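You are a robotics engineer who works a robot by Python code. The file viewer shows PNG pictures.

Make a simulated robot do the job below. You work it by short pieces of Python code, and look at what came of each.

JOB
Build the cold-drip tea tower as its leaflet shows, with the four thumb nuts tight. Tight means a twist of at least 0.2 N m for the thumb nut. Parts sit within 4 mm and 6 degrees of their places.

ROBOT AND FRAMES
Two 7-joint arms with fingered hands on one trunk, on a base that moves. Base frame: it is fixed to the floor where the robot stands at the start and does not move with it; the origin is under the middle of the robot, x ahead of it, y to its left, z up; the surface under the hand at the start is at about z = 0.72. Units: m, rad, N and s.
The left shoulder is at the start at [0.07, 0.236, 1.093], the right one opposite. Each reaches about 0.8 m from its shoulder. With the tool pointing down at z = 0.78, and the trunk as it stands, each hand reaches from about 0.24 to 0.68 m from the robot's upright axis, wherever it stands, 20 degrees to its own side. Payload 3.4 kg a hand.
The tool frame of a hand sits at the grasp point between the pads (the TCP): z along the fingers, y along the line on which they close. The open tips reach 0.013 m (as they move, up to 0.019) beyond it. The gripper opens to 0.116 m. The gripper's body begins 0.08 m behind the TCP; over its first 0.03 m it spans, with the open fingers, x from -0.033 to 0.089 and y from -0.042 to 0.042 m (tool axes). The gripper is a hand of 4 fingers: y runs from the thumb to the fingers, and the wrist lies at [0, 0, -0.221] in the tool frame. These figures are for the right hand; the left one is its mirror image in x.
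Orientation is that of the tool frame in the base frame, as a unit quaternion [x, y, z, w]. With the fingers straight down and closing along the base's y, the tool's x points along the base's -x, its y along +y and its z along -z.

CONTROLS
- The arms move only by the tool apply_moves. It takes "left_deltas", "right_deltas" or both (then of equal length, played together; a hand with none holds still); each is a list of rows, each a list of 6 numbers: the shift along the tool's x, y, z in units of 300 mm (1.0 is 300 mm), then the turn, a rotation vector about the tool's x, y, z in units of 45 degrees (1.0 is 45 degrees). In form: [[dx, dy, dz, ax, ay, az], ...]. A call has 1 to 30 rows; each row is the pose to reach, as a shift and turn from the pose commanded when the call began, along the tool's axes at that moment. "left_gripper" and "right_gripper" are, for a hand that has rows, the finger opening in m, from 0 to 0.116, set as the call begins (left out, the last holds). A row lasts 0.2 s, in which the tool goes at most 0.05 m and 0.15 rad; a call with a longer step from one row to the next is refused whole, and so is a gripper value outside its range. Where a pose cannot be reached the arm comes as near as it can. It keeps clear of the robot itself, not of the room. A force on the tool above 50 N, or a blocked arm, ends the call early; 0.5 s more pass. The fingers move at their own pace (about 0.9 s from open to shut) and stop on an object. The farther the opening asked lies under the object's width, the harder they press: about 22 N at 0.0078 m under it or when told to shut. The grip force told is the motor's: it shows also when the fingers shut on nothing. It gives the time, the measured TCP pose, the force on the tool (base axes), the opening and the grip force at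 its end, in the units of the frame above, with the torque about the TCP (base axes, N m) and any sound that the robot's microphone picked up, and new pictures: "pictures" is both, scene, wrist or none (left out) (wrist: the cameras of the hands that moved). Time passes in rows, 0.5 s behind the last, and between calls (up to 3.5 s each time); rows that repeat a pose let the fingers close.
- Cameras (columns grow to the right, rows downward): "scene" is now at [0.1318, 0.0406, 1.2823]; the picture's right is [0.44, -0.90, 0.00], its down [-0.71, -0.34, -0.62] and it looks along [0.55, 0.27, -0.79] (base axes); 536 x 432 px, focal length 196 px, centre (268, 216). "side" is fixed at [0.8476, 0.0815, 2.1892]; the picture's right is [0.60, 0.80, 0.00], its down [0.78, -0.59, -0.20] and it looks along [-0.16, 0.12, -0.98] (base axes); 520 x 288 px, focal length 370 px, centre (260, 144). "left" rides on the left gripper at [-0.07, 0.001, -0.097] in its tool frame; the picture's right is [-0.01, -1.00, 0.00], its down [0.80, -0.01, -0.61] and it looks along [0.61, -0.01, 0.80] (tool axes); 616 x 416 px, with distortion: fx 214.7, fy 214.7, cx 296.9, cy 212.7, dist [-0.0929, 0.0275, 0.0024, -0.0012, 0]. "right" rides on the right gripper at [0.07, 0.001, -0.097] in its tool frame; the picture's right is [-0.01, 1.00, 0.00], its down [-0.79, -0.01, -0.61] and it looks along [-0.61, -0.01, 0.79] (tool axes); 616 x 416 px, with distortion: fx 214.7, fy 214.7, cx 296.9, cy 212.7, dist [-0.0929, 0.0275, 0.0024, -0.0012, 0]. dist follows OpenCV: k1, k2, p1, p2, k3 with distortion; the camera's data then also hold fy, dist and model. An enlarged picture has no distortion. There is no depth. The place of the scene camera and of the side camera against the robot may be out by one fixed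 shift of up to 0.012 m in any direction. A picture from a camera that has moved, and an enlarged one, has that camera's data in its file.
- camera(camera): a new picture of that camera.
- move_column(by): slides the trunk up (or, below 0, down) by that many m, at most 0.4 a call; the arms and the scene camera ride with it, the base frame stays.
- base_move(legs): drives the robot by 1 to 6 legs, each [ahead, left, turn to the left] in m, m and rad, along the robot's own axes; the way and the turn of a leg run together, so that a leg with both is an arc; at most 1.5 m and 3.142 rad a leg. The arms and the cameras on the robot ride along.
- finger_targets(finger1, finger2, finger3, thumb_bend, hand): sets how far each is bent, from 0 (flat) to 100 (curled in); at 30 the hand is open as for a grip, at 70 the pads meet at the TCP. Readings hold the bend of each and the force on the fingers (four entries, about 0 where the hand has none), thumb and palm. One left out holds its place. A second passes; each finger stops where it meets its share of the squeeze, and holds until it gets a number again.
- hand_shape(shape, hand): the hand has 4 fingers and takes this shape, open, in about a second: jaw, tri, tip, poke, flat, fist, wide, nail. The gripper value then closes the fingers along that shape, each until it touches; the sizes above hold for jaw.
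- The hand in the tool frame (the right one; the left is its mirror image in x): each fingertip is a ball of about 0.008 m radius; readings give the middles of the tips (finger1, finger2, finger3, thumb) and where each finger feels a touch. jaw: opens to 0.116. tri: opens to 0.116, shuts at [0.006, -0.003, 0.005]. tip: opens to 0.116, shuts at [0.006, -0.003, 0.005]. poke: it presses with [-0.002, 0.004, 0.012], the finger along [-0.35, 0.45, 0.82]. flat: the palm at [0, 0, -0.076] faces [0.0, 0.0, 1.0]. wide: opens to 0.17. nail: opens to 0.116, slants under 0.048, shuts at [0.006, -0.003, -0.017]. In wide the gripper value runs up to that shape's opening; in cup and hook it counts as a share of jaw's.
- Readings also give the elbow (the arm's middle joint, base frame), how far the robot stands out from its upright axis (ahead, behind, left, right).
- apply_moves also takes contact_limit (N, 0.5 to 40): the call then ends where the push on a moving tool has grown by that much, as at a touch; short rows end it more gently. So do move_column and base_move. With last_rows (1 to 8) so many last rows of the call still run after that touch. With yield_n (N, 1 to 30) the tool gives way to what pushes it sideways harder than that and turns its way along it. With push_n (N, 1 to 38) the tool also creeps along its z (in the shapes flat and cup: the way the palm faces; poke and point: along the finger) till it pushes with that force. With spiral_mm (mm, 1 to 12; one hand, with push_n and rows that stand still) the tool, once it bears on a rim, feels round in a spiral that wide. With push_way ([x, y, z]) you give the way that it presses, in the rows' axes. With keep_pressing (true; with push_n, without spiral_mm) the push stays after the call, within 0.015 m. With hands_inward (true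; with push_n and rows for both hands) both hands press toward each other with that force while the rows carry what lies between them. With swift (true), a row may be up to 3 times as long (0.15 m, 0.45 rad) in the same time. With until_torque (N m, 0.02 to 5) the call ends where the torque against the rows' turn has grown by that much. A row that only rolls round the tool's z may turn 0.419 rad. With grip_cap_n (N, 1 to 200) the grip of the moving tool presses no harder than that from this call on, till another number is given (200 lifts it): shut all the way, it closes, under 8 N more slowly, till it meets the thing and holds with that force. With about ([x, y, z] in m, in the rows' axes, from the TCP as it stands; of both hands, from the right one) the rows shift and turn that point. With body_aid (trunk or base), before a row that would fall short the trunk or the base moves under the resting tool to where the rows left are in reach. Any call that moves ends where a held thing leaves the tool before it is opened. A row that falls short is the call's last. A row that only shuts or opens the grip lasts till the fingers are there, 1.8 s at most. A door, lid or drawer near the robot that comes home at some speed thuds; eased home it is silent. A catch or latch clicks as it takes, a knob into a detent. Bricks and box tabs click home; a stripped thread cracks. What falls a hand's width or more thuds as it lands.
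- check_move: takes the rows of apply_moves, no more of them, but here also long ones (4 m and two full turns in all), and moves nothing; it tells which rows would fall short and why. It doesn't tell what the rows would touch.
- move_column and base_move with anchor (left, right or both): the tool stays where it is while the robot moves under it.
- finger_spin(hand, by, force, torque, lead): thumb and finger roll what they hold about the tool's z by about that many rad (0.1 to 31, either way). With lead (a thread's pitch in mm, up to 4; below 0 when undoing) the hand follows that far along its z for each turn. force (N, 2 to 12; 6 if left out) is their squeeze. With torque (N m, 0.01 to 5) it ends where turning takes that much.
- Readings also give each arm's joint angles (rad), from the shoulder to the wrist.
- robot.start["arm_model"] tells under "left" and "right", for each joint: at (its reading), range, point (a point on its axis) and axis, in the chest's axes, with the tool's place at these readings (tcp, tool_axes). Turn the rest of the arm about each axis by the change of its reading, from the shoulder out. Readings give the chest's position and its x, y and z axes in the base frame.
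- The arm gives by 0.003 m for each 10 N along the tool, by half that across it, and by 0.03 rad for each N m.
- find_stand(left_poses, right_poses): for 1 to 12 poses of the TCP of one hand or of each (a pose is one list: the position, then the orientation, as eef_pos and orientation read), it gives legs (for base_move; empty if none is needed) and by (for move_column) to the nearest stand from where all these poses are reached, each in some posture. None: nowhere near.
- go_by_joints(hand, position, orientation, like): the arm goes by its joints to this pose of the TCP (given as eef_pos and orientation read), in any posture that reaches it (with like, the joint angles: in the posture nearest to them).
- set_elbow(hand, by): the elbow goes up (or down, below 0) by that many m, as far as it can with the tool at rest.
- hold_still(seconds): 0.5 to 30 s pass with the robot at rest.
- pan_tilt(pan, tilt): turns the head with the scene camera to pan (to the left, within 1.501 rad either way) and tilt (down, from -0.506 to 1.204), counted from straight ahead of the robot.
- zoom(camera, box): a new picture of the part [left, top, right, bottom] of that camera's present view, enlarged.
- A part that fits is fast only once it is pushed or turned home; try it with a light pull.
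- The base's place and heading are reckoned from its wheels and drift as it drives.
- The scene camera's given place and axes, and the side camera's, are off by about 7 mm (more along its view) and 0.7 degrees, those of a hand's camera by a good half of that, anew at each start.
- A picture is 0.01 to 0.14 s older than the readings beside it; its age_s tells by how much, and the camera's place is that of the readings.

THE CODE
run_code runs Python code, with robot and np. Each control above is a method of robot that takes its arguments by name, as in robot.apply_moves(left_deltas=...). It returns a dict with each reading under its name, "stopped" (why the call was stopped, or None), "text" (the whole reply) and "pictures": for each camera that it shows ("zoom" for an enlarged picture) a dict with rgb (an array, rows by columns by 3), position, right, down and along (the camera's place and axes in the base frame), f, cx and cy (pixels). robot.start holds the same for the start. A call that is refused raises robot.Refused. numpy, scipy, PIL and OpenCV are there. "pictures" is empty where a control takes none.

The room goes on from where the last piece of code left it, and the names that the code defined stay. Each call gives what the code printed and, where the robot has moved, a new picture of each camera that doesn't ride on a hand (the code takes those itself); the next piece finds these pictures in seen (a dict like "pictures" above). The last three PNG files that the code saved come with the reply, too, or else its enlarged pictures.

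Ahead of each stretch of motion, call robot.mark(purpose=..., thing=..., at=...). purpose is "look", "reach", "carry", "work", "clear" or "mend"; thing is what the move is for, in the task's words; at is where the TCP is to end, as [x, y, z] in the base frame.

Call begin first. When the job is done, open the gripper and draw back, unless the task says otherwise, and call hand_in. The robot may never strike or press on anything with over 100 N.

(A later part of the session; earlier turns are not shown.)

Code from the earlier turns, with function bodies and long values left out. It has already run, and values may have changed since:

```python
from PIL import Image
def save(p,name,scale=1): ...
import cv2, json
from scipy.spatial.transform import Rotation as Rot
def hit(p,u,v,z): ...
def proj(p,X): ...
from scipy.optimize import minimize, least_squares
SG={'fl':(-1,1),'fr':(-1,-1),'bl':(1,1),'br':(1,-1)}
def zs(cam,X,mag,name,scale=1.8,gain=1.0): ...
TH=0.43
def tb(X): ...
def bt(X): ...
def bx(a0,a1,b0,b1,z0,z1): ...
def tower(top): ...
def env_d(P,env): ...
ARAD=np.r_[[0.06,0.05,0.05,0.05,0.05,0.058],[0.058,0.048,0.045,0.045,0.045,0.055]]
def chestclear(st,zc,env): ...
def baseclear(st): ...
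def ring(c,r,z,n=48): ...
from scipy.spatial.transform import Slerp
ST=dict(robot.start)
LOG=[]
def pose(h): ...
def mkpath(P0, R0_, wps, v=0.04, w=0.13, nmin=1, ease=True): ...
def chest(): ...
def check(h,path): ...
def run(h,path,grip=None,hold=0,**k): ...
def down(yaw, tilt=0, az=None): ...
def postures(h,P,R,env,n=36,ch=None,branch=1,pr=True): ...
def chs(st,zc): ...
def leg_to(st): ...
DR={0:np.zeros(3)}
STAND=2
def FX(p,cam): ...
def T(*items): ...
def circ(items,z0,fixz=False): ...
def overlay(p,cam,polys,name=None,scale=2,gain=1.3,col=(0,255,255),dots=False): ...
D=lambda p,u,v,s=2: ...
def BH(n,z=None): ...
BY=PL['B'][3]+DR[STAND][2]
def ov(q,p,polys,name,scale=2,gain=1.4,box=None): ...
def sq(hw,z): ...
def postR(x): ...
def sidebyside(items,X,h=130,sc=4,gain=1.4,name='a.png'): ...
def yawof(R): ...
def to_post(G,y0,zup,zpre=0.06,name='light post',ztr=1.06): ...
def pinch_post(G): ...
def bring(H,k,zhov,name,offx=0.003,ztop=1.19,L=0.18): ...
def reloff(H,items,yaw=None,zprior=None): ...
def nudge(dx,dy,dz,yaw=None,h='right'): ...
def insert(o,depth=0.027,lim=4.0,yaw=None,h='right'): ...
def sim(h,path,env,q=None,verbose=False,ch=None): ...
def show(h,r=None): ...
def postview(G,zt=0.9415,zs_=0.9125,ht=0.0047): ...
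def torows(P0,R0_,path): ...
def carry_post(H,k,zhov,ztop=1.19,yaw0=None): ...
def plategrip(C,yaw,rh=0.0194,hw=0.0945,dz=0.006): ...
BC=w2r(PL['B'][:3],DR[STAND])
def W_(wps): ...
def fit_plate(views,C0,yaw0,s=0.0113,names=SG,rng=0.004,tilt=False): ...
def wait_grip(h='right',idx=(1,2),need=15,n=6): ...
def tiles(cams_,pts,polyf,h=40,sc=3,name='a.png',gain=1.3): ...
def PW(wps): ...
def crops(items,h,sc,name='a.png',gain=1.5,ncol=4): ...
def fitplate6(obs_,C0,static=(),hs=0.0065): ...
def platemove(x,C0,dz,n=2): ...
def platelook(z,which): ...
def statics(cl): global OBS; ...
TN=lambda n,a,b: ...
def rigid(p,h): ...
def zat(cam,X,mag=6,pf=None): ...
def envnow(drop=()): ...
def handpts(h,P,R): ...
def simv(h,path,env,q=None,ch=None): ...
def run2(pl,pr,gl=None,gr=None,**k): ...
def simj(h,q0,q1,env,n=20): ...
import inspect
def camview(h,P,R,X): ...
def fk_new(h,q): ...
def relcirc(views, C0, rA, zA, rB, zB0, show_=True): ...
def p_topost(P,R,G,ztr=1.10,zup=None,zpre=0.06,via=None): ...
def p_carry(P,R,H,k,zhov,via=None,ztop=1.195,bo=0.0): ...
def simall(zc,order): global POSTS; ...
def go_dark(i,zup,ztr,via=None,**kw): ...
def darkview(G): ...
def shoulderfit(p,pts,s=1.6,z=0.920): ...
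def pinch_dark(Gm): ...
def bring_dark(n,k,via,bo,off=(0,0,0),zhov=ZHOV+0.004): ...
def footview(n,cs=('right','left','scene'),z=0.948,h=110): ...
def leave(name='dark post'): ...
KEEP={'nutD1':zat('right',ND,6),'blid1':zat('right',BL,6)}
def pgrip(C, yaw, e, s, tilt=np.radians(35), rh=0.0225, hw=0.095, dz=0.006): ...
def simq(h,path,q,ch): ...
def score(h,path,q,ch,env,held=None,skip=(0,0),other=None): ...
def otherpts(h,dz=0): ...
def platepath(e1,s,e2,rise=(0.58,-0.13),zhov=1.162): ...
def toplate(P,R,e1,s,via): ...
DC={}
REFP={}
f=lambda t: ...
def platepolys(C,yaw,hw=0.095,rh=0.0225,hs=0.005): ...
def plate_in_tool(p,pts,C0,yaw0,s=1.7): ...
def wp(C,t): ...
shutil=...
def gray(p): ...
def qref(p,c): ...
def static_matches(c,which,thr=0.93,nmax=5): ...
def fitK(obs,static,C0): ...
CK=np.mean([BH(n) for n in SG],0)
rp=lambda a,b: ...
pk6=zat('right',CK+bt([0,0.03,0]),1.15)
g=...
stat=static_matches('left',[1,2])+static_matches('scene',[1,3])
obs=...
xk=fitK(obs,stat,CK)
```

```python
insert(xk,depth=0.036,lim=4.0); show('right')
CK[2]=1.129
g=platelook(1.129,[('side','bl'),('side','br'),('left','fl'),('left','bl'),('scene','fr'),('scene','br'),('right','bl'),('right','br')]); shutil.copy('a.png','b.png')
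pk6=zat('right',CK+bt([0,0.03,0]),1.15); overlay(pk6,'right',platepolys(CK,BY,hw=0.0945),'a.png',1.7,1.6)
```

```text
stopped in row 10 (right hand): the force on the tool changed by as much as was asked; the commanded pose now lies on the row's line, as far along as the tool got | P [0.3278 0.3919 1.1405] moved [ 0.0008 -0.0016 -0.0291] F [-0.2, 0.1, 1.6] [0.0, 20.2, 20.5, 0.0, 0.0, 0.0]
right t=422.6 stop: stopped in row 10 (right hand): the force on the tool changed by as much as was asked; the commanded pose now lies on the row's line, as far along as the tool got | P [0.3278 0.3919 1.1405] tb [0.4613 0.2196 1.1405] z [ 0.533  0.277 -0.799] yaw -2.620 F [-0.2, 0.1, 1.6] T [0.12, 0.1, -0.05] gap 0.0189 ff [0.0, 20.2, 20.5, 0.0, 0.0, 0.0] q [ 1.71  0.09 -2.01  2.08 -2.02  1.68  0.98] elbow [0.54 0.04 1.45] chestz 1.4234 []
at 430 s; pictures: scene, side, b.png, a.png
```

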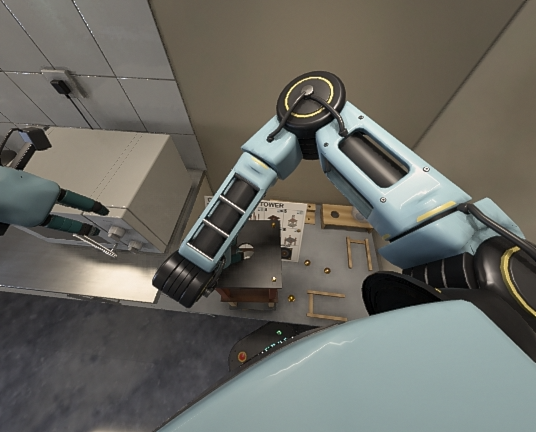

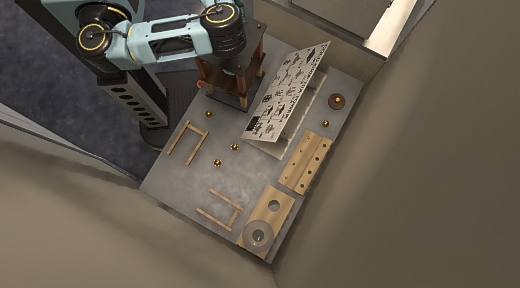

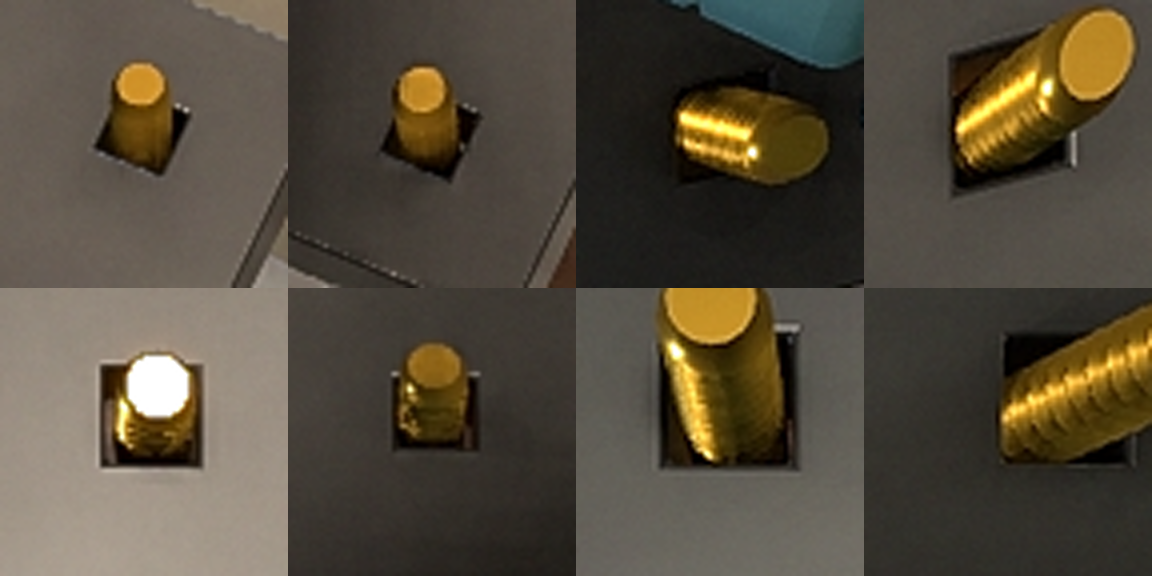

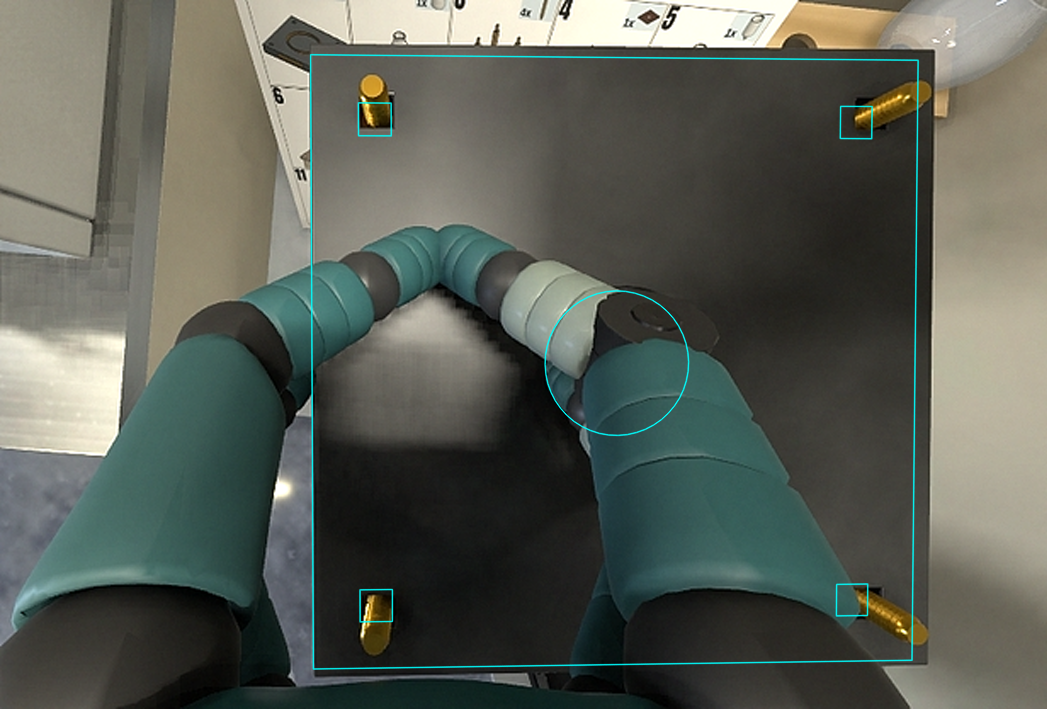

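```python
rows=[]
for s in LOG:
    for h in ('left','right'):
        tc=s.get(h+'_touch')
        if tc:
            ff=s[h+'_finger forces']; fi=[ff[0],ff[1],ff[2],ff[4]]
            L=[(i,round(fi[i],1),round(1000*np.linalg.norm(np.array(t)-s[h+'_fingertips'][i]),1)) for i,t in enumerate(tc) if t is not None]
            tp=np.array(s[h+'_fingertips'])
            rows.append((round(s['clock']),h,s[h+'_shape'],L,round(1000*(tp[0,1]-tp[3,1]),1),round(1000*(tp[1,1]-tp[2,1]),1),s[h+'_grip_force']))
for r_ in rows: print(r_)
```

```text
(18, 'right', 'jaw', [(0, 6.3, np.float64(5.3)), (1, 10.3, np.float64(5.3)), (2, 9.2, np.float64(4.7)), (3, 7.6, np.float64(6.4))], np.float64(39.1), np.float64(53.1), 10.0)
(23, 'right', 'jaw', [(0, 10.9, np.float64(5.5)), (1, 14.1, np.float64(5.8)), (2, 13.6, np.float64(4.5)), (3, 12.1, np.float64(6.2))], np.float64(37.5), np.float64(52.1), 13.9)
(25, 'right', 'jaw', [(0, 10.9, np.float64(6.0)), (1, 14.3, np.float64(5.7)), (2, 13.7, np.float64(4.9)), (3, 12.2, np.float64(6.4))], np.float64(37.5), np.float64(52.1), 14.2)
(38, 'right', 'tip', [(1, 19.5, np.float64(4.6)), (2, 19.4, np.float64(5.9))], np.float64(9.5), np.float64(30.0), 22.5)
(44, 'right', 'tip', [(1, 20.0, np.float64(3.8)), (2, 20.1, np.float64(5.8))], np.float64(9.5), np.float64(30.0), 22.4)
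(45, 'right', 'tip', [(1, 20.1, np.float64(4.0)), (2, 20.0, np.float64(5.0))], np.float64(9.5), np.float64(30.0), 21.8)
(48, 'right', 'tip', [(1, 21.5, np.float64(4.3)), (2, 21.6, np.float64(3.6))], np.float64(9.5), np.float64(28.7), 22.1)
(57, 'right', 'tip', [(1, 18.7, np.float64(4.3)), (2, 18.7, np.float64(5.0))], np.float64(9.7), np.float64(30.2), 22.2)
(64, 'right', 'tip', [(1, 18.9, np.float64(5.0)), (2, 18.9, np.float64(5.3))], np.float64(9.7), np.float64(30.2), 22.2)
(64, 'right', 'tip', [(1, 18.9, np.float64(4.3)), (2, 18.9, np.float64(4.9))], np.float64(9.7), np.float64(30.2), 22.7)
(67, 'right', 'tip', [(1, 21.2, np.float64(4.0)), (2, 20.9, np.float64(4.5))], np.float64(9.7), np.float64(29.5), 21.5)
(76, 'right', 'tip', [(1, 19.3, np.float64(4.8)), (2, 19.2, np.float64(4.4))], np.float64(9.0), np.float64(30.5), 21.7)
(81, 'right', 'tip', [(1, 19.3, np.float64(5.7)), (2, 19.3, np.float64(4.6))], np.float64(9.0), np.float64(30.5), 22.0)
(85, 'right', 'tip', [(1, 19.2, np.float64(5.9)), (2, 19.2, np.float64(4.7))], np.float64(9.0), np.float64(30.5), 21.9)
(86, 'right', 'tip', [(1, 19.3, np.float64(5.8)), (2, 19.3, np.float64(5.4))], np.float64(9.0), np.float64(30.5), 22.3)
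(88, 'right', 'tip', [(1, 21.3, np.float64(5.4)), (2, 21.4, np.float64(5.0))], np.float64(9.0), np.float64(30.5), 22.1)
(104, 'right', 'tip', [(1, 19.2, np.float64(5.7)), (2, 19.0, np.float64(6.0))], np.float64(9.4), np.float64(30.9), 22.2)
(110, 'right', 'tip', [(1, 19.2, np.float64(5.7)), (2, 19.1, np.float64(6.1))], np.float64(9.4), np.float64(30.9), 22.3)
(118, 'right', 'tip', [(1, 20.0, np.float64(5.6)), (2, 20.1, np.float64(5.9))], np.float64(9.4), np.float64(30.9), 22.1)
(133, 'right', 'tip', [(1, 4.7, np.float64(6.4)), (2, 4.8, np.float64(5.7))], np.float64(75.9), np.float64(88.0), 0.0)
(135, 'right', 'tip', [(1, 0.8, np.float64(6.4)), (2, 0.8, np.float64(7.2)), (3, 0.6, np.float64(9.3))], np.float64(28.4), np.float64(90.2), 0.1)
(135, 'right', 'tip', [(1, 0.9, np.float64(6.8)), (2, 0.7, np.float64(6.7)), (3, 2.4, np.float64(6.0))], np.float64(15.1), np.float64(90.2), 11.0)
(137, 'right', 'fingers', [(1, 6.6, np.float64(6.2)), (2, 6.9, np.float64(5.4))], np.float64(110.4), np.float64(86.7), 6.8)
(138, 'right', 'fingers', [(1, 6.2, np.float64(5.9)), (2, 7.1, np.float64(6.5))], np.float64(141.6), np.float64(86.7), 6.5)
(144, 'right', 'tip', [(1, 18.9, np.float64(4.0)), (2, 18.7, np.float64(4.8))], np.float64(9.5), np.float64(84.6), 22.2)
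(147, 'right', 'tip', [(1, 18.9, np.float64(4.3)), (2, 19.1, np.float64(5.3))], np.float64(9.5), np.float64(84.6), 21.9)
(164, 'right', 'tip', [(1, 18.8, np.float64(4.0)), (2, 19.0, np.float64(4.6))], np.float64(9.5), np.float64(84.6), 22.0)
(169, 'right', 'tip', [(1, 18.9, np.float64(4.3)), (2, 19.0, np.float64(4.0))], np.float64(9.5), np.float64(84.6), 22.2)
(202, 'right', 'tip', [(1, 19.1, np.float64(4.1)), (2, 19.0, np.float64(5.4))], np.float64(9.5), np.float64(84.6), 22.3)
(219, 'right', 'tip', [(1, 20.2, np.float64(4.7)), (2, 20.1, np.float64(4.1))], np.float64(9.5), np.float64(84.6), 22.0)
(238, 'right', 'tip', [(0, 12.2, np.float64(6.6)), (1, 12.0, np.float64(5.4)), (2, 11.8, np.float64(5.3)), (3, 11.9, np.float64(5.7))], np.float64(76.5), np.float64(75.8), 14.2)
(243, 'right', 'tip', [(0, 12.7, np.float64(6.8)), (1, 12.8, np.float64(5.6)), (2, 13.0, np.float64(4.7)), (3, 12.6, np.float64(5.8))], np.float64(75.0), np.float64(75.9), 14.2)
(244, 'right', 'tip', [(0, 12.5, np.float64(7.5)), (1, 12.9, np.float64(5.7)), (2, 13.3, np.float64(5.3)), (3, 12.7, np.float64(5.5))], np.float64(75.0), np.float64(75.9), 13.4)
(247, 'right', 'tip', [(0, 13.4, np.float64(6.0)), (1, 12.8, np.float64(6.0)), (2, 13.6, np.float64(4.7)), (3, 13.2, np.float64(4.4))], np.float64(75.0), np.float64(75.9), 13.7)
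(261, 'left', 'jaw', [(1, 12.0, np.float64(4.8)), (2, 12.0, np.float64(5.3))], np.float64(10.6), np.float64(21.8), 14.2)
(265, 'left', 'jaw', [(1, 12.0, np.float64(4.7)), (2, 11.8, np.float64(4.9))], np.float64(8.5), np.float64(20.5), 14.1)
(265, 'left', 'jaw', [(1, 11.9, np.float64(4.1)), (2, 12.0, np.float64(4.4))], np.float64(8.5), np.float64(20.5), 14.0)
(270, 'left', 'jaw', [(1, 11.9, np.float64(4.9)), (2, 11.9, np.float64(3.2))], np.float64(8.5), np.float64(20.5), 13.7)
(271, 'left', 'jaw', [(1, 11.8, np.float64(5.4)), (2, 11.9, np.float64(5.1))], np.float64(8.5), np.float64(20.5), 13.2)
(278, 'right', 'tip', [(0, 15.6, np.float64(4.4)), (1, 11.1, np.float64(5.8)), (2, 13.1, np.float64(5.2)), (3, 10.0, np.float64(4.3))], np.float64(11.7), np.float64(14.5), 11.8)
(283, 'right', 'tip', [(0, 15.5, np.float64(4.9)), (1, 11.7, np.float64(4.5)), (2, 16.6, np.float64(3.9)), (3, 11.1, np.float64(5.7))], np.float64(9.9), np.float64(13.7), 12.4)
(285, 'right', 'tip', [(0, 16.5, np.float64(5.2)), (1, 12.6, np.float64(5.4)), (2, 18.3, np.float64(4.0)), (3, 11.8, np.float64(6.0))], np.float64(9.9), np.float64(13.7), 11.8)
(296, 'right', 'tip', [(1, 18.1, np.float64(6.3)), (2, 18.1, np.float64(4.2))], np.float64(9.9), np.float64(30.4), 21.9)
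(302, 'right', 'tip', [(1, 18.3, np.float64(5.4)), (2, 18.4, np.float64(4.9))], np.float64(9.9), np.float64(30.0), 21.8)
(303, 'right', 'tip', [(1, 18.3, np.float64(5.3)), (2, 18.3, np.float64(4.2))], np.float64(9.9), np.float64(30.0), 21.9)
(305, 'right', 'tip', [(1, 20.9, np.float64(6.3)), (2, 20.7, np.float64(4.1))], np.float64(9.9), np.float64(29.9), 22.3)
(314, 'right', 'tip', [(1, 19.4, np.float64(4.5)), (2, 19.5, np.float64(5.3))], np.float64(10.1), np.float64(29.1), 22.3)
(320, 'right', 'tip', [(1, 19.5, np.float64(5.7)), (2, 19.5, np.float64(3.7))], np.float64(10.1), np.float64(28.8), 21.7)
(322, 'right', 'tip', [(1, 19.9, np.float64(4.7)), (2, 19.8, np.float64(4.8))], np.float64(10.1), np.float64(28.8), 22.2)
(331, 'right', 'tip', [(1, 9.1, np.float64(6.4)), (2, 9.1, np.float64(5.6))], np.float64(11.6), np.float64(30.9), 21.9)
(332, 'right', 'tip', [(1, 19.6, np.float64(4.9)), (2, 19.6, np.float64(5.3))], np.float64(8.1), np.float64(30.1), 22.1)
(337, 'right', 'tip', [(1, 19.3, np.float64(4.5)), (2, 19.3, np.float64(4.7))], np.float64(8.1), np.float64(30.1), 22.1)
(340, 'right', 'tip', [(1, 21.5, np.float64(5.0)), (2, 21.3, np.float64(4.8))], np.float64(8.1), np.float64(30.1), 22.2)
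(348, 'right', 'tip', [(1, 16.6, np.float64(4.2)), (2, 16.7, np.float64(5.5))], np.float64(10.1), np.float64(29.7), 21.4)
(353, 'right', 'tip', [(1, 20.3, np.float64(4.6)), (2, 20.4, np.float64(4.2))], np.float64(10.1), np.float64(28.4), 21.7)
(355, 'right', 'tip', [(1, 20.5, np.float64(5.0)), (2, 20.6, np.float64(5.4))], np.float64(10.1), np.float64(29.9), 22.0)
(371, 'right', 'tip', [(1, 19.1, np.float64(5.2)), (2, 19.0, np.float64(4.5))], np.float64(9.7), np.float64(82.0), 22.5)
(375, 'right', 'tip', [(1, 19.5, np.float64(6.4)), (2, 19.4, np.float64(4.5))], np.float64(9.7), np.float64(82.0), 22.2)
(386, 'right', 'tip', [(1, 19.4, np.float64(6.4)), (2, 19.3, np.float64(3.3))], np.float64(9.7), np.float64(82.0), 21.8)
(406, 'right', 'tip', [(1, 19.3, np.float64(6.1)), (2, 19.3, np.float64(4.1))], np.float64(9.7), np.float64(82.0), 21.7)
(423, 'right', 'tip', [(1, 20.2, np.float64(5.9)), (2, 20.5, np.float64(4.1))], np.float64(9.7), np.float64(82.0), 22.3)
at 430 s; pictures: none, as the robot has not moved
```

```python
NUT={'A':np.array([0.5617,0.1754,0.735]),'B':np.array([0.5725,0.0824,0.735]),'C':np.array([0.383,0.172,0.735])}
tn=tiles(['scene','side'],NUT,lambda n,X:[ring(X,0.0143,0.735,24),ring(X,0.0143,0.722,24)],h=40,sc=5,gain=1.5)
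print({k:tb(v) for k,v in NUT.items()})
```

```text
{'A': array([ 0.5837, -0.0747,  0.735 ]), 'B': array([ 0.5547, -0.1638,  0.735 ]), 'C': array([ 0.4198, -0.0033,  0.735 ])}
at 435 s; pictures: a.png
```

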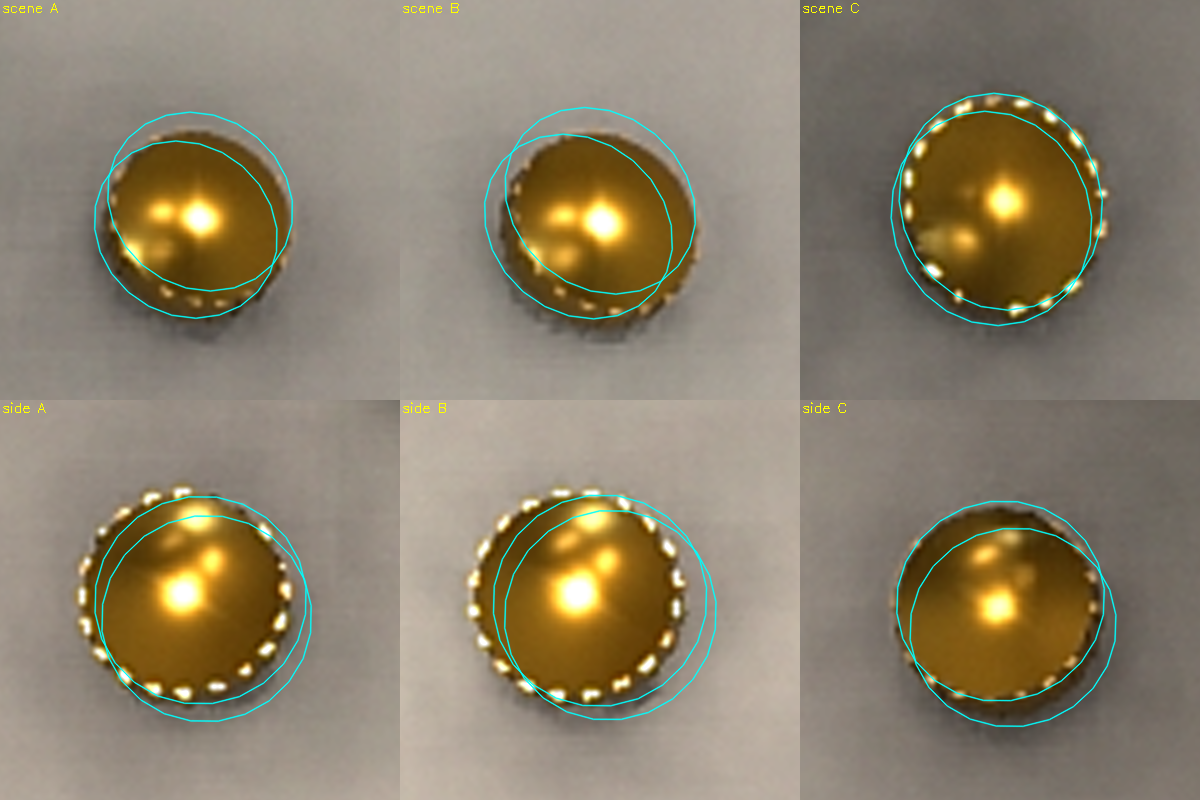

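```python
def tileuv(tl_,c,n,X,a,b,h=40,sc=5):
    p=tl_[c,n]; u0,v0=(proj(FX(p,c),X)*sc).astype(int); return (u0-h*sc+a+0.5)/sc,(v0-h*sc+b+0.5)/sc
cen={'A':((200,217),(185,193)),'B':((205,222),(177,194)),'C':((205,206),(196,203))}
for n,(s1,s2) in cen.items():
    X,e=T((tn['scene',n],'scene',1,*tileuv(tn,'scene',n,NUT[n],*s1)),(tn['side',n],'side',1,*tileuv(tn,'side',n,NUT[n],*s2))); print(n,X.round(4),e, hit(FX(tn['side',n],'side'),*tileuv(tn,'side',n,NUT[n],*s2),0.732).round(4))
d1=[(389,283),(410,270),(430,266),(450,266),(471,270),(379,311)]; d2=[(372,300),(385,282),(402,269),(423,262),(447,262),(470,267),(491,280),(507,298),(367,322),(372,345),(397,380),(440,396),(463,396),(484,389)]
cD,e=circ([(KEEP['nutD1'],'right',1.5,d1),(KEEP['nutD2'],'right',1.5,d2)],0.733); print(cD,e)
cD2,e=circ([(KEEP['nutD2'],'right',1.5,d2)],0.733,True); print(cD2,e)
q2=FX(KEEP['nutD2'],'right')
for dz in (0.008,0.009,0.010,0.011,0.012,0.013):
    print(dz,np.linalg.norm(hit(q2,443/1.5,232/1.5,0.733-dz)[:2]-cD2[:2]).round(4))
```

```text
A [0.5596 0.1743 0.7343] [0. 0.] [0.5591 0.1745 0.732 ]
B [0.5699 0.0804 0.7344] [0. 0.] [0.5695 0.0805 0.732 ]
C [0.3828 0.1712 0.7345] [0.0001 0.0001] [0.382  0.1715 0.732 ]
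[0.7082 0.5283 0.0139 0.7338] 0.0013
[0.7077 0.5285 0.0138 0.733 ] 0.0002
0.008 0.0147
0.009 0.0141
0.01 0.0136
0.011 0.013
0.012 0.0124
0.013 0.0118
at 435 s; pictures: none, as the robot has not moved
```

```python
NUT={'A':np.array([0.5596,0.1743,0.7343]),'B':np.array([0.5699,0.0804,0.7343]),'C':np.array([0.3828,0.1712,0.7343]),'D':np.array([0.7082,0.5283,0.7343])}
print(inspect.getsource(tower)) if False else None
def envT(drop=()):
    e=envnow(['dark']+list(drop)); cb=tb(np.r_[BC[:2],0]); Rr=Rz(BY-TH)
    e['kplate']=([cb[0],cb[1],1.1235],[0.095,0.095,0.006],Rr); return e
env=envT(); print(env['tower'])
o_c,Rb_c=chest()
def bestpost(h,P,R,env,ch,n=48):
    L=postures(h,P,R,env,n=n,ch=ch,pr=False); o,Rb=ch
    def mg(q): 
        q=q.copy(); q[6]=0; return margin(q)
    if not L: return None
    q,d,ds,E=max(L,key=lambda t:min(t[1],t[2],mg(t[0])*0.25)); return 'clr %.3f self %.3f mar %.2f q %s'%(d,ds,mg(q),q.round(2))
for zc in (1.12,1.17,1.22,1.27):
    ch=(np.r_[o_c[:2],zc],Rb_c); print('zc',zc,'chest',chestclear((0.125,0.04,0.6),zc,env).round(3))
    for n in ('fr','br','fl'):
        for z in (1.143,1.17): print('  ',n,z,bestpost('right',BH(n,z),down(TH+1.5),env,ch))
    for n in 'ABC': print('  ',n,bestpost('right',np.r_[NUT[n][:2],0.736],down(TH+1.5),env,ch))
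```

```text
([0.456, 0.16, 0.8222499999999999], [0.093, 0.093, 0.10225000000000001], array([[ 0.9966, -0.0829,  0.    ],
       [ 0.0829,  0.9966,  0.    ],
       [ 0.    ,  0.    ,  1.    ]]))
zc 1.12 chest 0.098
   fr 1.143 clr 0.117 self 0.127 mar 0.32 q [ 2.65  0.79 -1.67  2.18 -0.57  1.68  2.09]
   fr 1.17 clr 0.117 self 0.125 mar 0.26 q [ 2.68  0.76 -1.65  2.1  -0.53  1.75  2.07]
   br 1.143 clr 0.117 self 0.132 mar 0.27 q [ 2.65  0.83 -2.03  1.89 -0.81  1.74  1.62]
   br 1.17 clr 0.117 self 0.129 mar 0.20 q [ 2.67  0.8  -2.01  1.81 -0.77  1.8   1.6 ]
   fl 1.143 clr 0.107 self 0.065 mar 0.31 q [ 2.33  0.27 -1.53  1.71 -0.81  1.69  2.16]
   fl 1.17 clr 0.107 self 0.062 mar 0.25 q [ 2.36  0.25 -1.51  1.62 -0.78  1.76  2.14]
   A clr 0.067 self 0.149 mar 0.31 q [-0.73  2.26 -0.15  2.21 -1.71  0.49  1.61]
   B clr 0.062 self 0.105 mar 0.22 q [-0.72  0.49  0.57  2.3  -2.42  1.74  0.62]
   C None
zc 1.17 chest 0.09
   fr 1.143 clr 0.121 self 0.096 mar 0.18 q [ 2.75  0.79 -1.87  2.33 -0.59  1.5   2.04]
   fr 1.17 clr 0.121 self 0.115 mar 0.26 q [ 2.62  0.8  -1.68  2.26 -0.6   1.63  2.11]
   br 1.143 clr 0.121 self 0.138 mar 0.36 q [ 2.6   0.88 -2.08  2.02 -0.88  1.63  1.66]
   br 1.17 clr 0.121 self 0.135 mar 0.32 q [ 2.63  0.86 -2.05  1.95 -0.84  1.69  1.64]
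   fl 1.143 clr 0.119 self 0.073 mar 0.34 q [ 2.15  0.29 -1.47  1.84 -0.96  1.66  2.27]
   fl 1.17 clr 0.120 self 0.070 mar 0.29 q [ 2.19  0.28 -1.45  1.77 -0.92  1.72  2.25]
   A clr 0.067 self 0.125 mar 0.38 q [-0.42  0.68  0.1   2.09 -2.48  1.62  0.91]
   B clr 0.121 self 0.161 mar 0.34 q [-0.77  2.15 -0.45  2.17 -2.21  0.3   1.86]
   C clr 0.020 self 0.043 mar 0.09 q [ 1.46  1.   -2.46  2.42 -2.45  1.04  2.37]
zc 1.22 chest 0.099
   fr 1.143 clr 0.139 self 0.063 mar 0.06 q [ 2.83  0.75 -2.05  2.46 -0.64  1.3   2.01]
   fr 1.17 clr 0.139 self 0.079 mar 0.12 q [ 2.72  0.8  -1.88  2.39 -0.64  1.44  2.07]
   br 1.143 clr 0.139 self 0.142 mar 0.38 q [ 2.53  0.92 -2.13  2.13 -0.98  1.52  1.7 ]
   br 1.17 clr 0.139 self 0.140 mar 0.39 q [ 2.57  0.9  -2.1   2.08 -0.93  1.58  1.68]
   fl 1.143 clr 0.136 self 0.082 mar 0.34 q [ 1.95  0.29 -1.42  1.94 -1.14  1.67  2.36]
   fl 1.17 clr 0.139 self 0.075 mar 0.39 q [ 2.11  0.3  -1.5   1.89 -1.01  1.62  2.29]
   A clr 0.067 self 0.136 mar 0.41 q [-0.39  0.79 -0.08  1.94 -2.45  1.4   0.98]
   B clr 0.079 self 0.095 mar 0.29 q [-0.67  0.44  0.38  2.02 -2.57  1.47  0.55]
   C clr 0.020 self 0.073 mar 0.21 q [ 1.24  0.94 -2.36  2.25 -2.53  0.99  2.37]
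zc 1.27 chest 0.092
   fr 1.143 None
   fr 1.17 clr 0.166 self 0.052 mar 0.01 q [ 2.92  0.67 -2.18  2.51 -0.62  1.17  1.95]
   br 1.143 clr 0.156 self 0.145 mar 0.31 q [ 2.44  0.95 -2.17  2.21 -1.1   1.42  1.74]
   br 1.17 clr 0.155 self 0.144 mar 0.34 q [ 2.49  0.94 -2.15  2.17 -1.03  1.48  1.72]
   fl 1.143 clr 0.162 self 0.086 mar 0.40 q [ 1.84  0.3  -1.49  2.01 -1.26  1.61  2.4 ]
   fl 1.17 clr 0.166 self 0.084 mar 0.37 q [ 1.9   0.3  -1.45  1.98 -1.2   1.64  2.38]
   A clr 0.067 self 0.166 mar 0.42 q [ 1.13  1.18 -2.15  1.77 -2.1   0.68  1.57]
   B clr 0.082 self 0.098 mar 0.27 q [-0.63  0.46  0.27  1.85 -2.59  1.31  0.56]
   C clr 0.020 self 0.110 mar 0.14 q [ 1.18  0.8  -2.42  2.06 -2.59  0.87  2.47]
at 435 s; pictures: none, as the robot has not moved
```

```python
env=envT(); env['cradle']=bx(0.34,0.50,-0.23,-0.07,0.72,0.738); env['cradle2']=bx(0.57,0.73,-0.38,-0.26,0.72,0.738)
def nutpath(n,s,q7y=0):
    a=tb(NUT[n]); b=tb(BH(s)); R=down(TH+1.6)
    m=np.array([max(a[0],0.56)+0.02,min(a[1]+0.03,-0.04),1.05])
    w1=[(bt([a[0]+0.005,min(a[1],-0.02) if n=='C' else a[1],0.80]),R),(bt(m),R),(bt([m[0]*0.7+b[0]*0.3,max(0.02,b[1]*0.5),1.185]),R),(BH(s,1.185),R),(BH(s,1.143),R)]
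    return mkpath(np.r_[NUT[n][:2],0.736],R,w1)
def evalstand(st,zc,pairs,verbose=False):
    ch=chs(st,zc); worst=9; txt=[]
    for n,s in pairs:
        pth=nutpath(n,s); L=postures('right',*pth[-1],env,n=24,ch=ch,pr=False); bs=(-9,None)
        for q,d,ds,E in L:
            if not(1.2<q[0]<2.7) : continue
            S=simq('right',pth[::-1],q,ch); sc=9
            o,Rb=ch
            for qq,A,e in S:
                q2=qq.copy(); q2[6]=0
                sc=min(sc,margin(q2)*0.25,(env_d(tb(A[:-1]),env)-ARAD[:-1,None]).min(),(sdbox((A[3:]-o)@Rb,[0.005,0,-0.045],[0.13,0.165,0.125])-ARAD[3:]).min())
            if sc>bs[0]: bs=(sc,q.round(2),S[-1][0].round(2))
        worst=min(worst,bs[0]); txt.append((n,s,round(bs[0],3),bs[1:]))
    return worst,txt
for st in [(0.125,0.04,0.6),(0.08,0.04,0.6),(0.04,0.04,0.6),(0.04,0.07,0.6),(0.0,0.07,0.6),(0.06,0.0,0.85),(0.02,0.0,0.85)]:
    for zc in (1.17,1.22,1.28):
        wst,txt=evalstand(st,zc,[('B','fl'),('A','br'),('C','fr')]); print(st,zc,round(wst,3),[t[2] for t in txt],'base',round(baseclear(st),3))
```

```text
(0.125, 0.04, 0.6) 1.17 -0.047 [np.float64(-0.013), np.float64(-0.005), np.float64(-0.047)] base 0.111
(0.125, 0.04, 0.6) 1.22 -0.024 [np.float64(-0.016), np.float64(0.011), np.float64(-0.024)] base 0.111
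(0.125, 0.04, 0.6) 1.28 -9 [np.float64(-0.007), np.float64(0.036), -9] base 0.111
(0.08, 0.04, 0.6) 1.17 -0.013 [np.float64(-0.005), np.float64(0.003), np.float64(-0.013)] base 0.146
(0.08, 0.04, 0.6) 1.22 -0.006 [np.float64(-0.006), np.float64(0.013), np.float64(0.009)] base 0.146
(0.08, 0.04, 0.6) 1.28 0.002 [np.float64(0.002), np.float64(0.041), np.float64(0.006)] base 0.146
(0.04, 0.04, 0.6) 1.17 -0.006 [np.float64(-0.006), np.float64(0.015), np.float64(0.018)] base 0.163
(0.04, 0.04, 0.6) 1.22 0.006 [np.float64(0.006), np.float64(0.019), np.float64(0.033)] base 0.163
(0.04, 0.04, 0.6) 1.28 0.013 [np.float64(0.013), np.float64(0.044), np.float64(0.027)] base 0.163
(0.04, 0.07, 0.6) 1.17 -0.024 [np.float64(-0.011), np.float64(-0.008), np.float64(-0.024)] base 0.163
(0.04, 0.07, 0.6) 1.22 0.001 [np.float64(0.018), np.float64(0.015), np.float64(0.001)] base 0.163
(0.04, 0.07, 0.6) 1.28 0.007 [np.float64(0.031), np.float64(0.044), np.float64(0.007)] base 0.163
(0.0, 0.07, 0.6) 1.17 -0.019 [np.float64(-0.003), np.float64(-0.002), np.float64(-0.019)] base 0.193
(0.0, 0.07, 0.6) 1.22 0.005 [np.float64(0.024), np.float64(0.021), np.float64(0.005)] base 0.193
(0.0, 0.07, 0.6) 1.28 0.033 [np.float64(0.046), np.float64(0.049), np.float64(0.033)] base 0.193
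(0.06, 0.0, 0.85) 1.17 -0.042 [np.float64(-0.042), np.float64(-0.022), np.float64(-0.038)] base 0.112
(0.06, 0.0, 0.85) 1.22 -0.065 [np.float64(-0.008), np.float64(-0.065), np.float64(-0.011)] base 0.112
(0.06, 0.0, 0.85) 1.28 -9 [np.float64(0.005), np.float64(-0.02), -9] base 0.112
(0.02, 0.0, 0.85) 1.17 -0.04 [np.float64(-0.037), np.float64(-0.04), np.float64(-0.035)] base 0.112
(0.02, 0.0, 0.85) 1.22 -0.028 [np.float64(-0.01), np.float64(-0.028), np.float64(-0.009)] base 0.112
(0.02, 0.0, 0.85) 1.28 0.0 [np.float64(0.016), np.float64(0.0), np.float64(0.012)] base 0.112
at 435 s; pictures: none, as the robot has not moved
```

```python
out=[]
for st in [(a_,b_,h_) for a_ in (0.02,-0.02,-0.06) for b_ in (0.05,0.09) for h_ in (0.45,0.6)]:
    for zc in (1.28,1.33):
        wst,txt=evalstand(st,zc,[('B','fl'),('A','br'),('C','fr')]); out.append((wst,st,zc,txt))
out.sort(key=lambda t:-t[0])
for wst,st,zc,txt in out[:10]: print(st,zc,round(wst,3),[float(t[2]) for t in txt],'base',round(baseclear(st),3))
for t in out[0][3]: print(t)
```

```text
(-0.06, 0.05, 0.45) 1.28 0.067 [0.067, 0.082, 0.075] base 0.186
(-0.06, 0.05, 0.6) 1.33 0.066 [0.071, 0.079, 0.066] base 0.173
(-0.02, 0.09, 0.45) 1.33 0.061 [0.072, 0.103, 0.061] base 0.193
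(-0.06, 0.09, 0.6) 1.33 0.059 [0.09, 0.081, 0.059] base 0.213
(-0.06, 0.09, 0.45) 1.28 0.059 [0.084, 0.088, 0.059] base 0.226
(-0.02, 0.09, 0.45) 1.28 0.054 [0.064, 0.089, 0.054] base 0.193
(-0.02, 0.05, 0.45) 1.33 0.049 [0.049, 0.107, 0.073] base 0.186
(-0.02, 0.05, 0.6) 1.33 0.049 [0.049, 0.074, 0.05] base 0.173
(-0.06, 0.09, 0.6) 1.28 0.044 [0.064, 0.058, 0.044] base 0.213
(-0.06, 0.05, 0.6) 1.28 0.043 [0.063, 0.064, 0.043] base 0.173
('B', 'fl', np.float64(0.067), (array([ 1.98,  0.31, -1.82,  1.52, -1.17,  1.48,  1.56]), array([ 1.18,  0.88, -2.09,  0.94, -1.24,  0.76,  0.41])))
('A', 'br', np.float64(0.082), (array([ 1.94,  0.64, -1.88,  1.32, -1.27,  1.57,  1.05]), array([ 1.11,  0.58, -1.96,  0.61, -1.24,  0.89,  0.41])))
('C', 'fr', np.float64(0.075), (array([ 2.06,  0.86, -1.85,  2.  , -1.24,  1.53,  1.51]), array([ 1.28,  0.79, -2.19,  1.56, -1.85,  0.76,  1.37])))
at 435 s; pictures: none, as the robot has not moved
```

```python
S3=(-0.035,0.07,0.55); Z3=1.30
print(evalstand(S3,Z3,[('B','fl'),('A','br'),('C','fr')]), leg_to(S3), baseclear(S3))
ch1=chest(); ch3=chs(S3,Z3)
def rel(P,R,cha,chb): return chb[0]+chb[1]@cha[1].T@(P-cha[0]), chb[1]@cha[1].T@R
YB=TH+4.2
preB=(np.r_[NUT['B'][:2],0.83],down(YB)); Pe,Re=rel(*preB,ch3,ch1); print(tb(Pe),yawof(Re)-TH)
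P,R=pose('right'); sl=Slerp([0,1],Rot.from_matrix([R,Re])); f=lambda t:sl(t).as_matrix()
a=mkpath(P,R,[(P+[0,0,0.035],R),(bt([0.52,0.17,1.205]),f(0.2)),(bt([0.65,0.0,1.17]),f(0.55)),(Pe+[0,0,0.09]+bt([-0.005,0.04,0]),f(0.85)),(Pe,Re)])
ra,qa=score('right',a,np.array(ST['right_joint angles']),ch1,env,skip=(2,0),other=otherpts('left')); print(ra,qa.round(2),len(a)); sim('right',a,env,verbose=True)
# clearance while driving and sinking
for t in (0,0.5,1):
    st=np.array((0.125,0.04,0.6))*(1-t)+np.array(S3)*t; c_=chs(st,1.423); print(t,score('right',[rel(Pe,Re,ch1,c_)],qa,c_,env)[0],score('left',[rel(*pose('left'),ch1,c_)],np.array(ST['left_joint angles']),c_,env)[0])
print(score('right',[preB,(np.r_[NUT['B'][:2],0.78],preB[1])],qa,ch3,env),score('left',[rel(*pose('left'),ch1,ch3)],np.array(ST['left_joint angles']),ch3,env)[0],tb(rel(*pose('left'),ch1,ch3)[0]))
```

```text
(np.float64(0.05028425945960008), [('B', 'fl', np.float64(0.063), (array([ 1.84,  0.56, -1.67,  1.82, -1.34,  1.56,  1.77]), array([ 1.1 ,  1.09, -2.09,  1.1 , -1.28,  0.64,  0.45]))), ('A', 'br', np.float64(0.068), (array([ 2.11,  0.92, -2.09,  1.65, -1.26,  1.48,  1.15]), array([ 1.18,  0.83, -2.2 ,  0.93, -1.16,  0.69,  0.52]))), ('C', 'fr', np.float64(0.05), (array([ 1.74,  1.14, -1.52,  2.25, -1.39,  1.68,  1.65]), array([ 1.01,  1.03, -1.95,  1.68, -2.09,  0.79,  1.45])))]) [-0.1187800657639887, 0.11312272435430554, -0.04800000000000004] 0.1967616616474593
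[ 0.7244 -0.1629  0.9534] -2.0363070086556143
{'arm': 0.04, 'hand': 0.058, 'mar': 0.094, 'self': 0.071, 'err': 0.0, 'other': 0.099} [ 1.55  1.25 -2.43  1.39 -1.37  0.72 -2.03] 18
0 [ 1.75  0.12 -1.96  2.11 -1.97  1.7   0.96] E [0.55 0.04 1.46] arm 0.146 post_fl11 hand 0.040 kplate7 err 0.000 self 0.071
3 [ 1.91  0.62 -1.96  2.35 -1.94  1.53  0.45] E [ 0.58 -0.1   1.49] arm 0.207 post_fr11 hand 0.078 post_br8 err 0.000 self 0.109
6 [ 2.    1.18 -2.12  2.42 -1.99  1.35 -0.19] E [ 0.56 -0.24  1.46] arm 0.124 rightwall5 hand 0.060 post_br7 err 0.000 self 0.142
9 [ 2.01  1.56 -2.19  2.25 -1.91  1.27 -0.92] E [ 0.5  -0.32  1.42] arm 0.048 rightwall5 hand 0.093 kplate7 err 0.000 self 0.184
12 [ 1.92  1.59 -2.29  1.93 -1.8   1.1  -1.44] E [ 0.49 -0.33  1.41] arm 0.043 rightwall5 hand 0.139 leaflet9 err 0.000 self 0.184
15 [ 1.71  1.37 -2.42  1.55 -1.53  0.81 -1.86] E [ 0.53 -0.29  1.41] arm 0.080 rightwall5 hand 0.085 leaflet9 err 0.000 self 0.179
17 [ 1.55  1.25 -2.43  1.39 -1.37  0.72 -2.03] E [ 0.55 -0.26  1.4 ] arm 0.105 rightwall5 hand 0.077 leaflet5 err 0.000 self 0.172
MIN arm 0.040 hand 0.040 jointmargin 0.09
0 {'arm': 0.102, 'hand': 0.078, 'mar': 0.139, 'self': 0.172, 'err': 0.0} {'arm': 0.317, 'hand': 0.169, 'mar': 0.353, 'self': 0.148, 'err': 0.0}
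0.5 {'arm': 0.107, 'hand': 0.091, 'mar': 0.139, 'self': 0.172, 'err': 0.0} {'arm': 0.348, 'hand': 0.204, 'mar': 0.353, 'self': 0.148, 'err': 0.0}
1 {'arm': 0.112, 'hand': 0.15, 'mar': 0.139, 'self': 0.172, 'err': 0.0} {'arm': 0.388, 'hand': 0.254, 'mar': 0.353, 'self': 0.148, 'err': 0.0}
({'arm': 0.112, 'hand': 0.067, 'mar': 0.139, 'self': 0.162, 'err': 0.0}, array([ 1.3359,  1.1071, -2.3795,  1.2086, -1.1994,  0.593 , -2.1296])) {'arm': 0.304, 'hand': 0.182, 'mar': 0.353, 'self': 0.148, 'err': 0.0} [0.2649 0.4256 1.202 ]
at 435 s; pictures: none, as the robot has not moved
```

```python
a=[(P,R)]*3+mkpath(P,R,[(P+[0,0,0.035],R),(bt([0.54,0.19,1.205]),f(0.2)),(bt([0.68,0.02,1.17]),f(0.55)),(Pe+[0,0,0.09]+bt([0.0,0.04,0]),f(0.85)),(Pe,Re)])
ra,qa=score('right',a,np.array(ST['right_joint angles']),ch1,env,skip=(5,0),other=otherpts('left')); c=check('right',a); print(ra,len(a),c)
if ra['arm']>0.035 and ra['hand']>0.03 and 'every row' in c:
    robot.mark(purpose='clear',thing='black plate',at=[float(x_) for x_ in Pe])
    r=run('right',a,grip=0.088); show('right')
    pz=zs('side',np.r_[BC[:2],1.129],5,'a.png',1.8,1.3); pz2=zs('scene',np.r_[BC[:2],1.129],3.2,'b.png',1.8,1.3)
```

```text
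{'arm': 0.051, 'hand': 0.044, 'mar': 0.166, 'self': 0.071, 'err': 0.0, 'other': 0.099} 21 every row is in reach
right t=443.6 stop: None | P [0.7269 0.1515 0.9594] tb [ 0.7239 -0.1653  0.9594] z [ 0.004 -0.004 -1.   ] yaw -1.605 F [-0.7, 0.1, -0.4] T [0.01, -0.01, 0.0] gap 0.088 ff [0.1, 0.0, 0.0, 0.0, 0.0, 0.0] q [ 1.44  1.32 -2.22  1.43 -1.49  0.8  -1.98] elbow [ 0.53 -0.28  1.39] chestz 1.4209 []
at 444 s; pictures: scene, side, a.png, b.png
```

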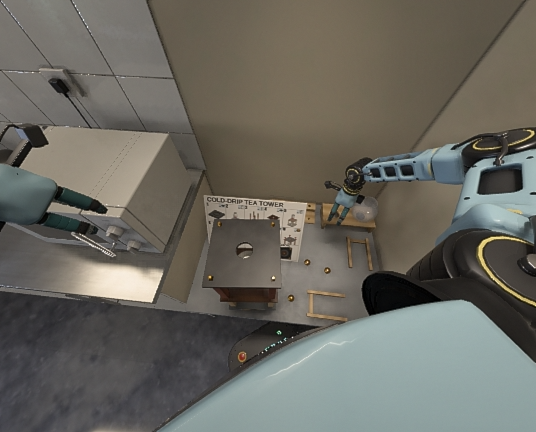

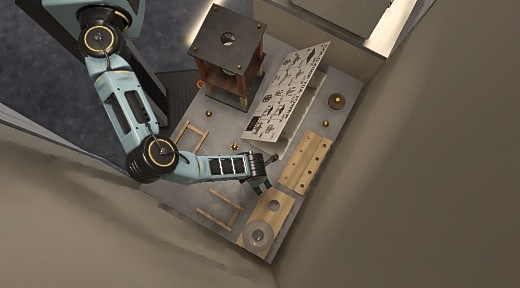

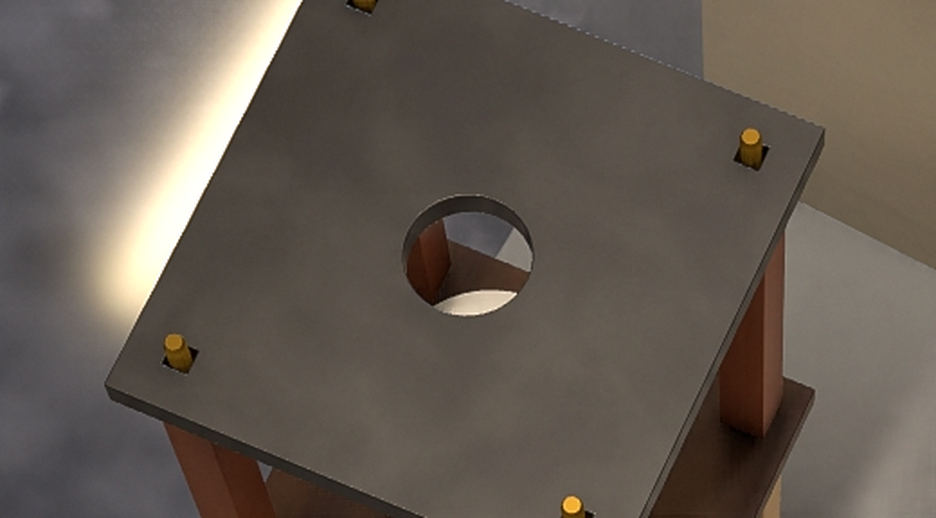

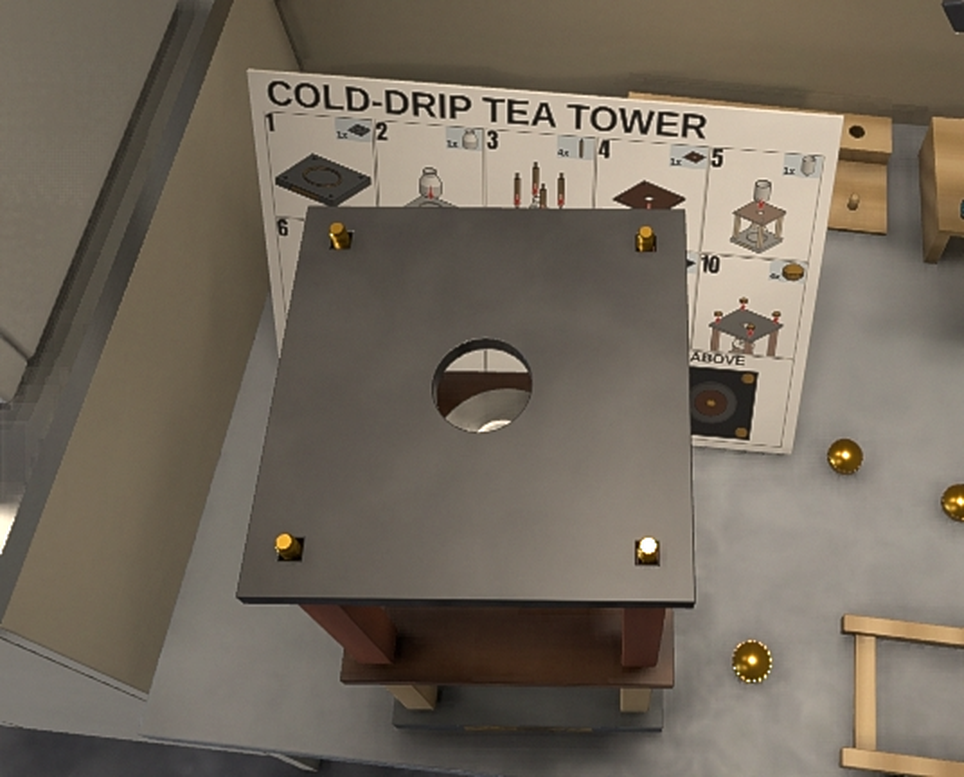

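```python
print(DR,STAND)
GLB=np.array([0.894,0.043,0.84])
KEEP['glR']=zat('right',GLB,2.0); save(KEEP['glR'],'a.png',1.6)
KEEP['glS']=zs('scene',GLB,6,'b.png',1.8,1.3); KEEP['glD']=zs('side',GLB,6,'c.png',1.8,1.2)
```

```text
{0: array([0., 0., 0.]), 1: array([-0.001 , -0.0043, -0.0071]), 2: array([-0.0021, -0.0033, -0.0061])} 2
at 444 s; pictures: a.png, b.png, c.png
```

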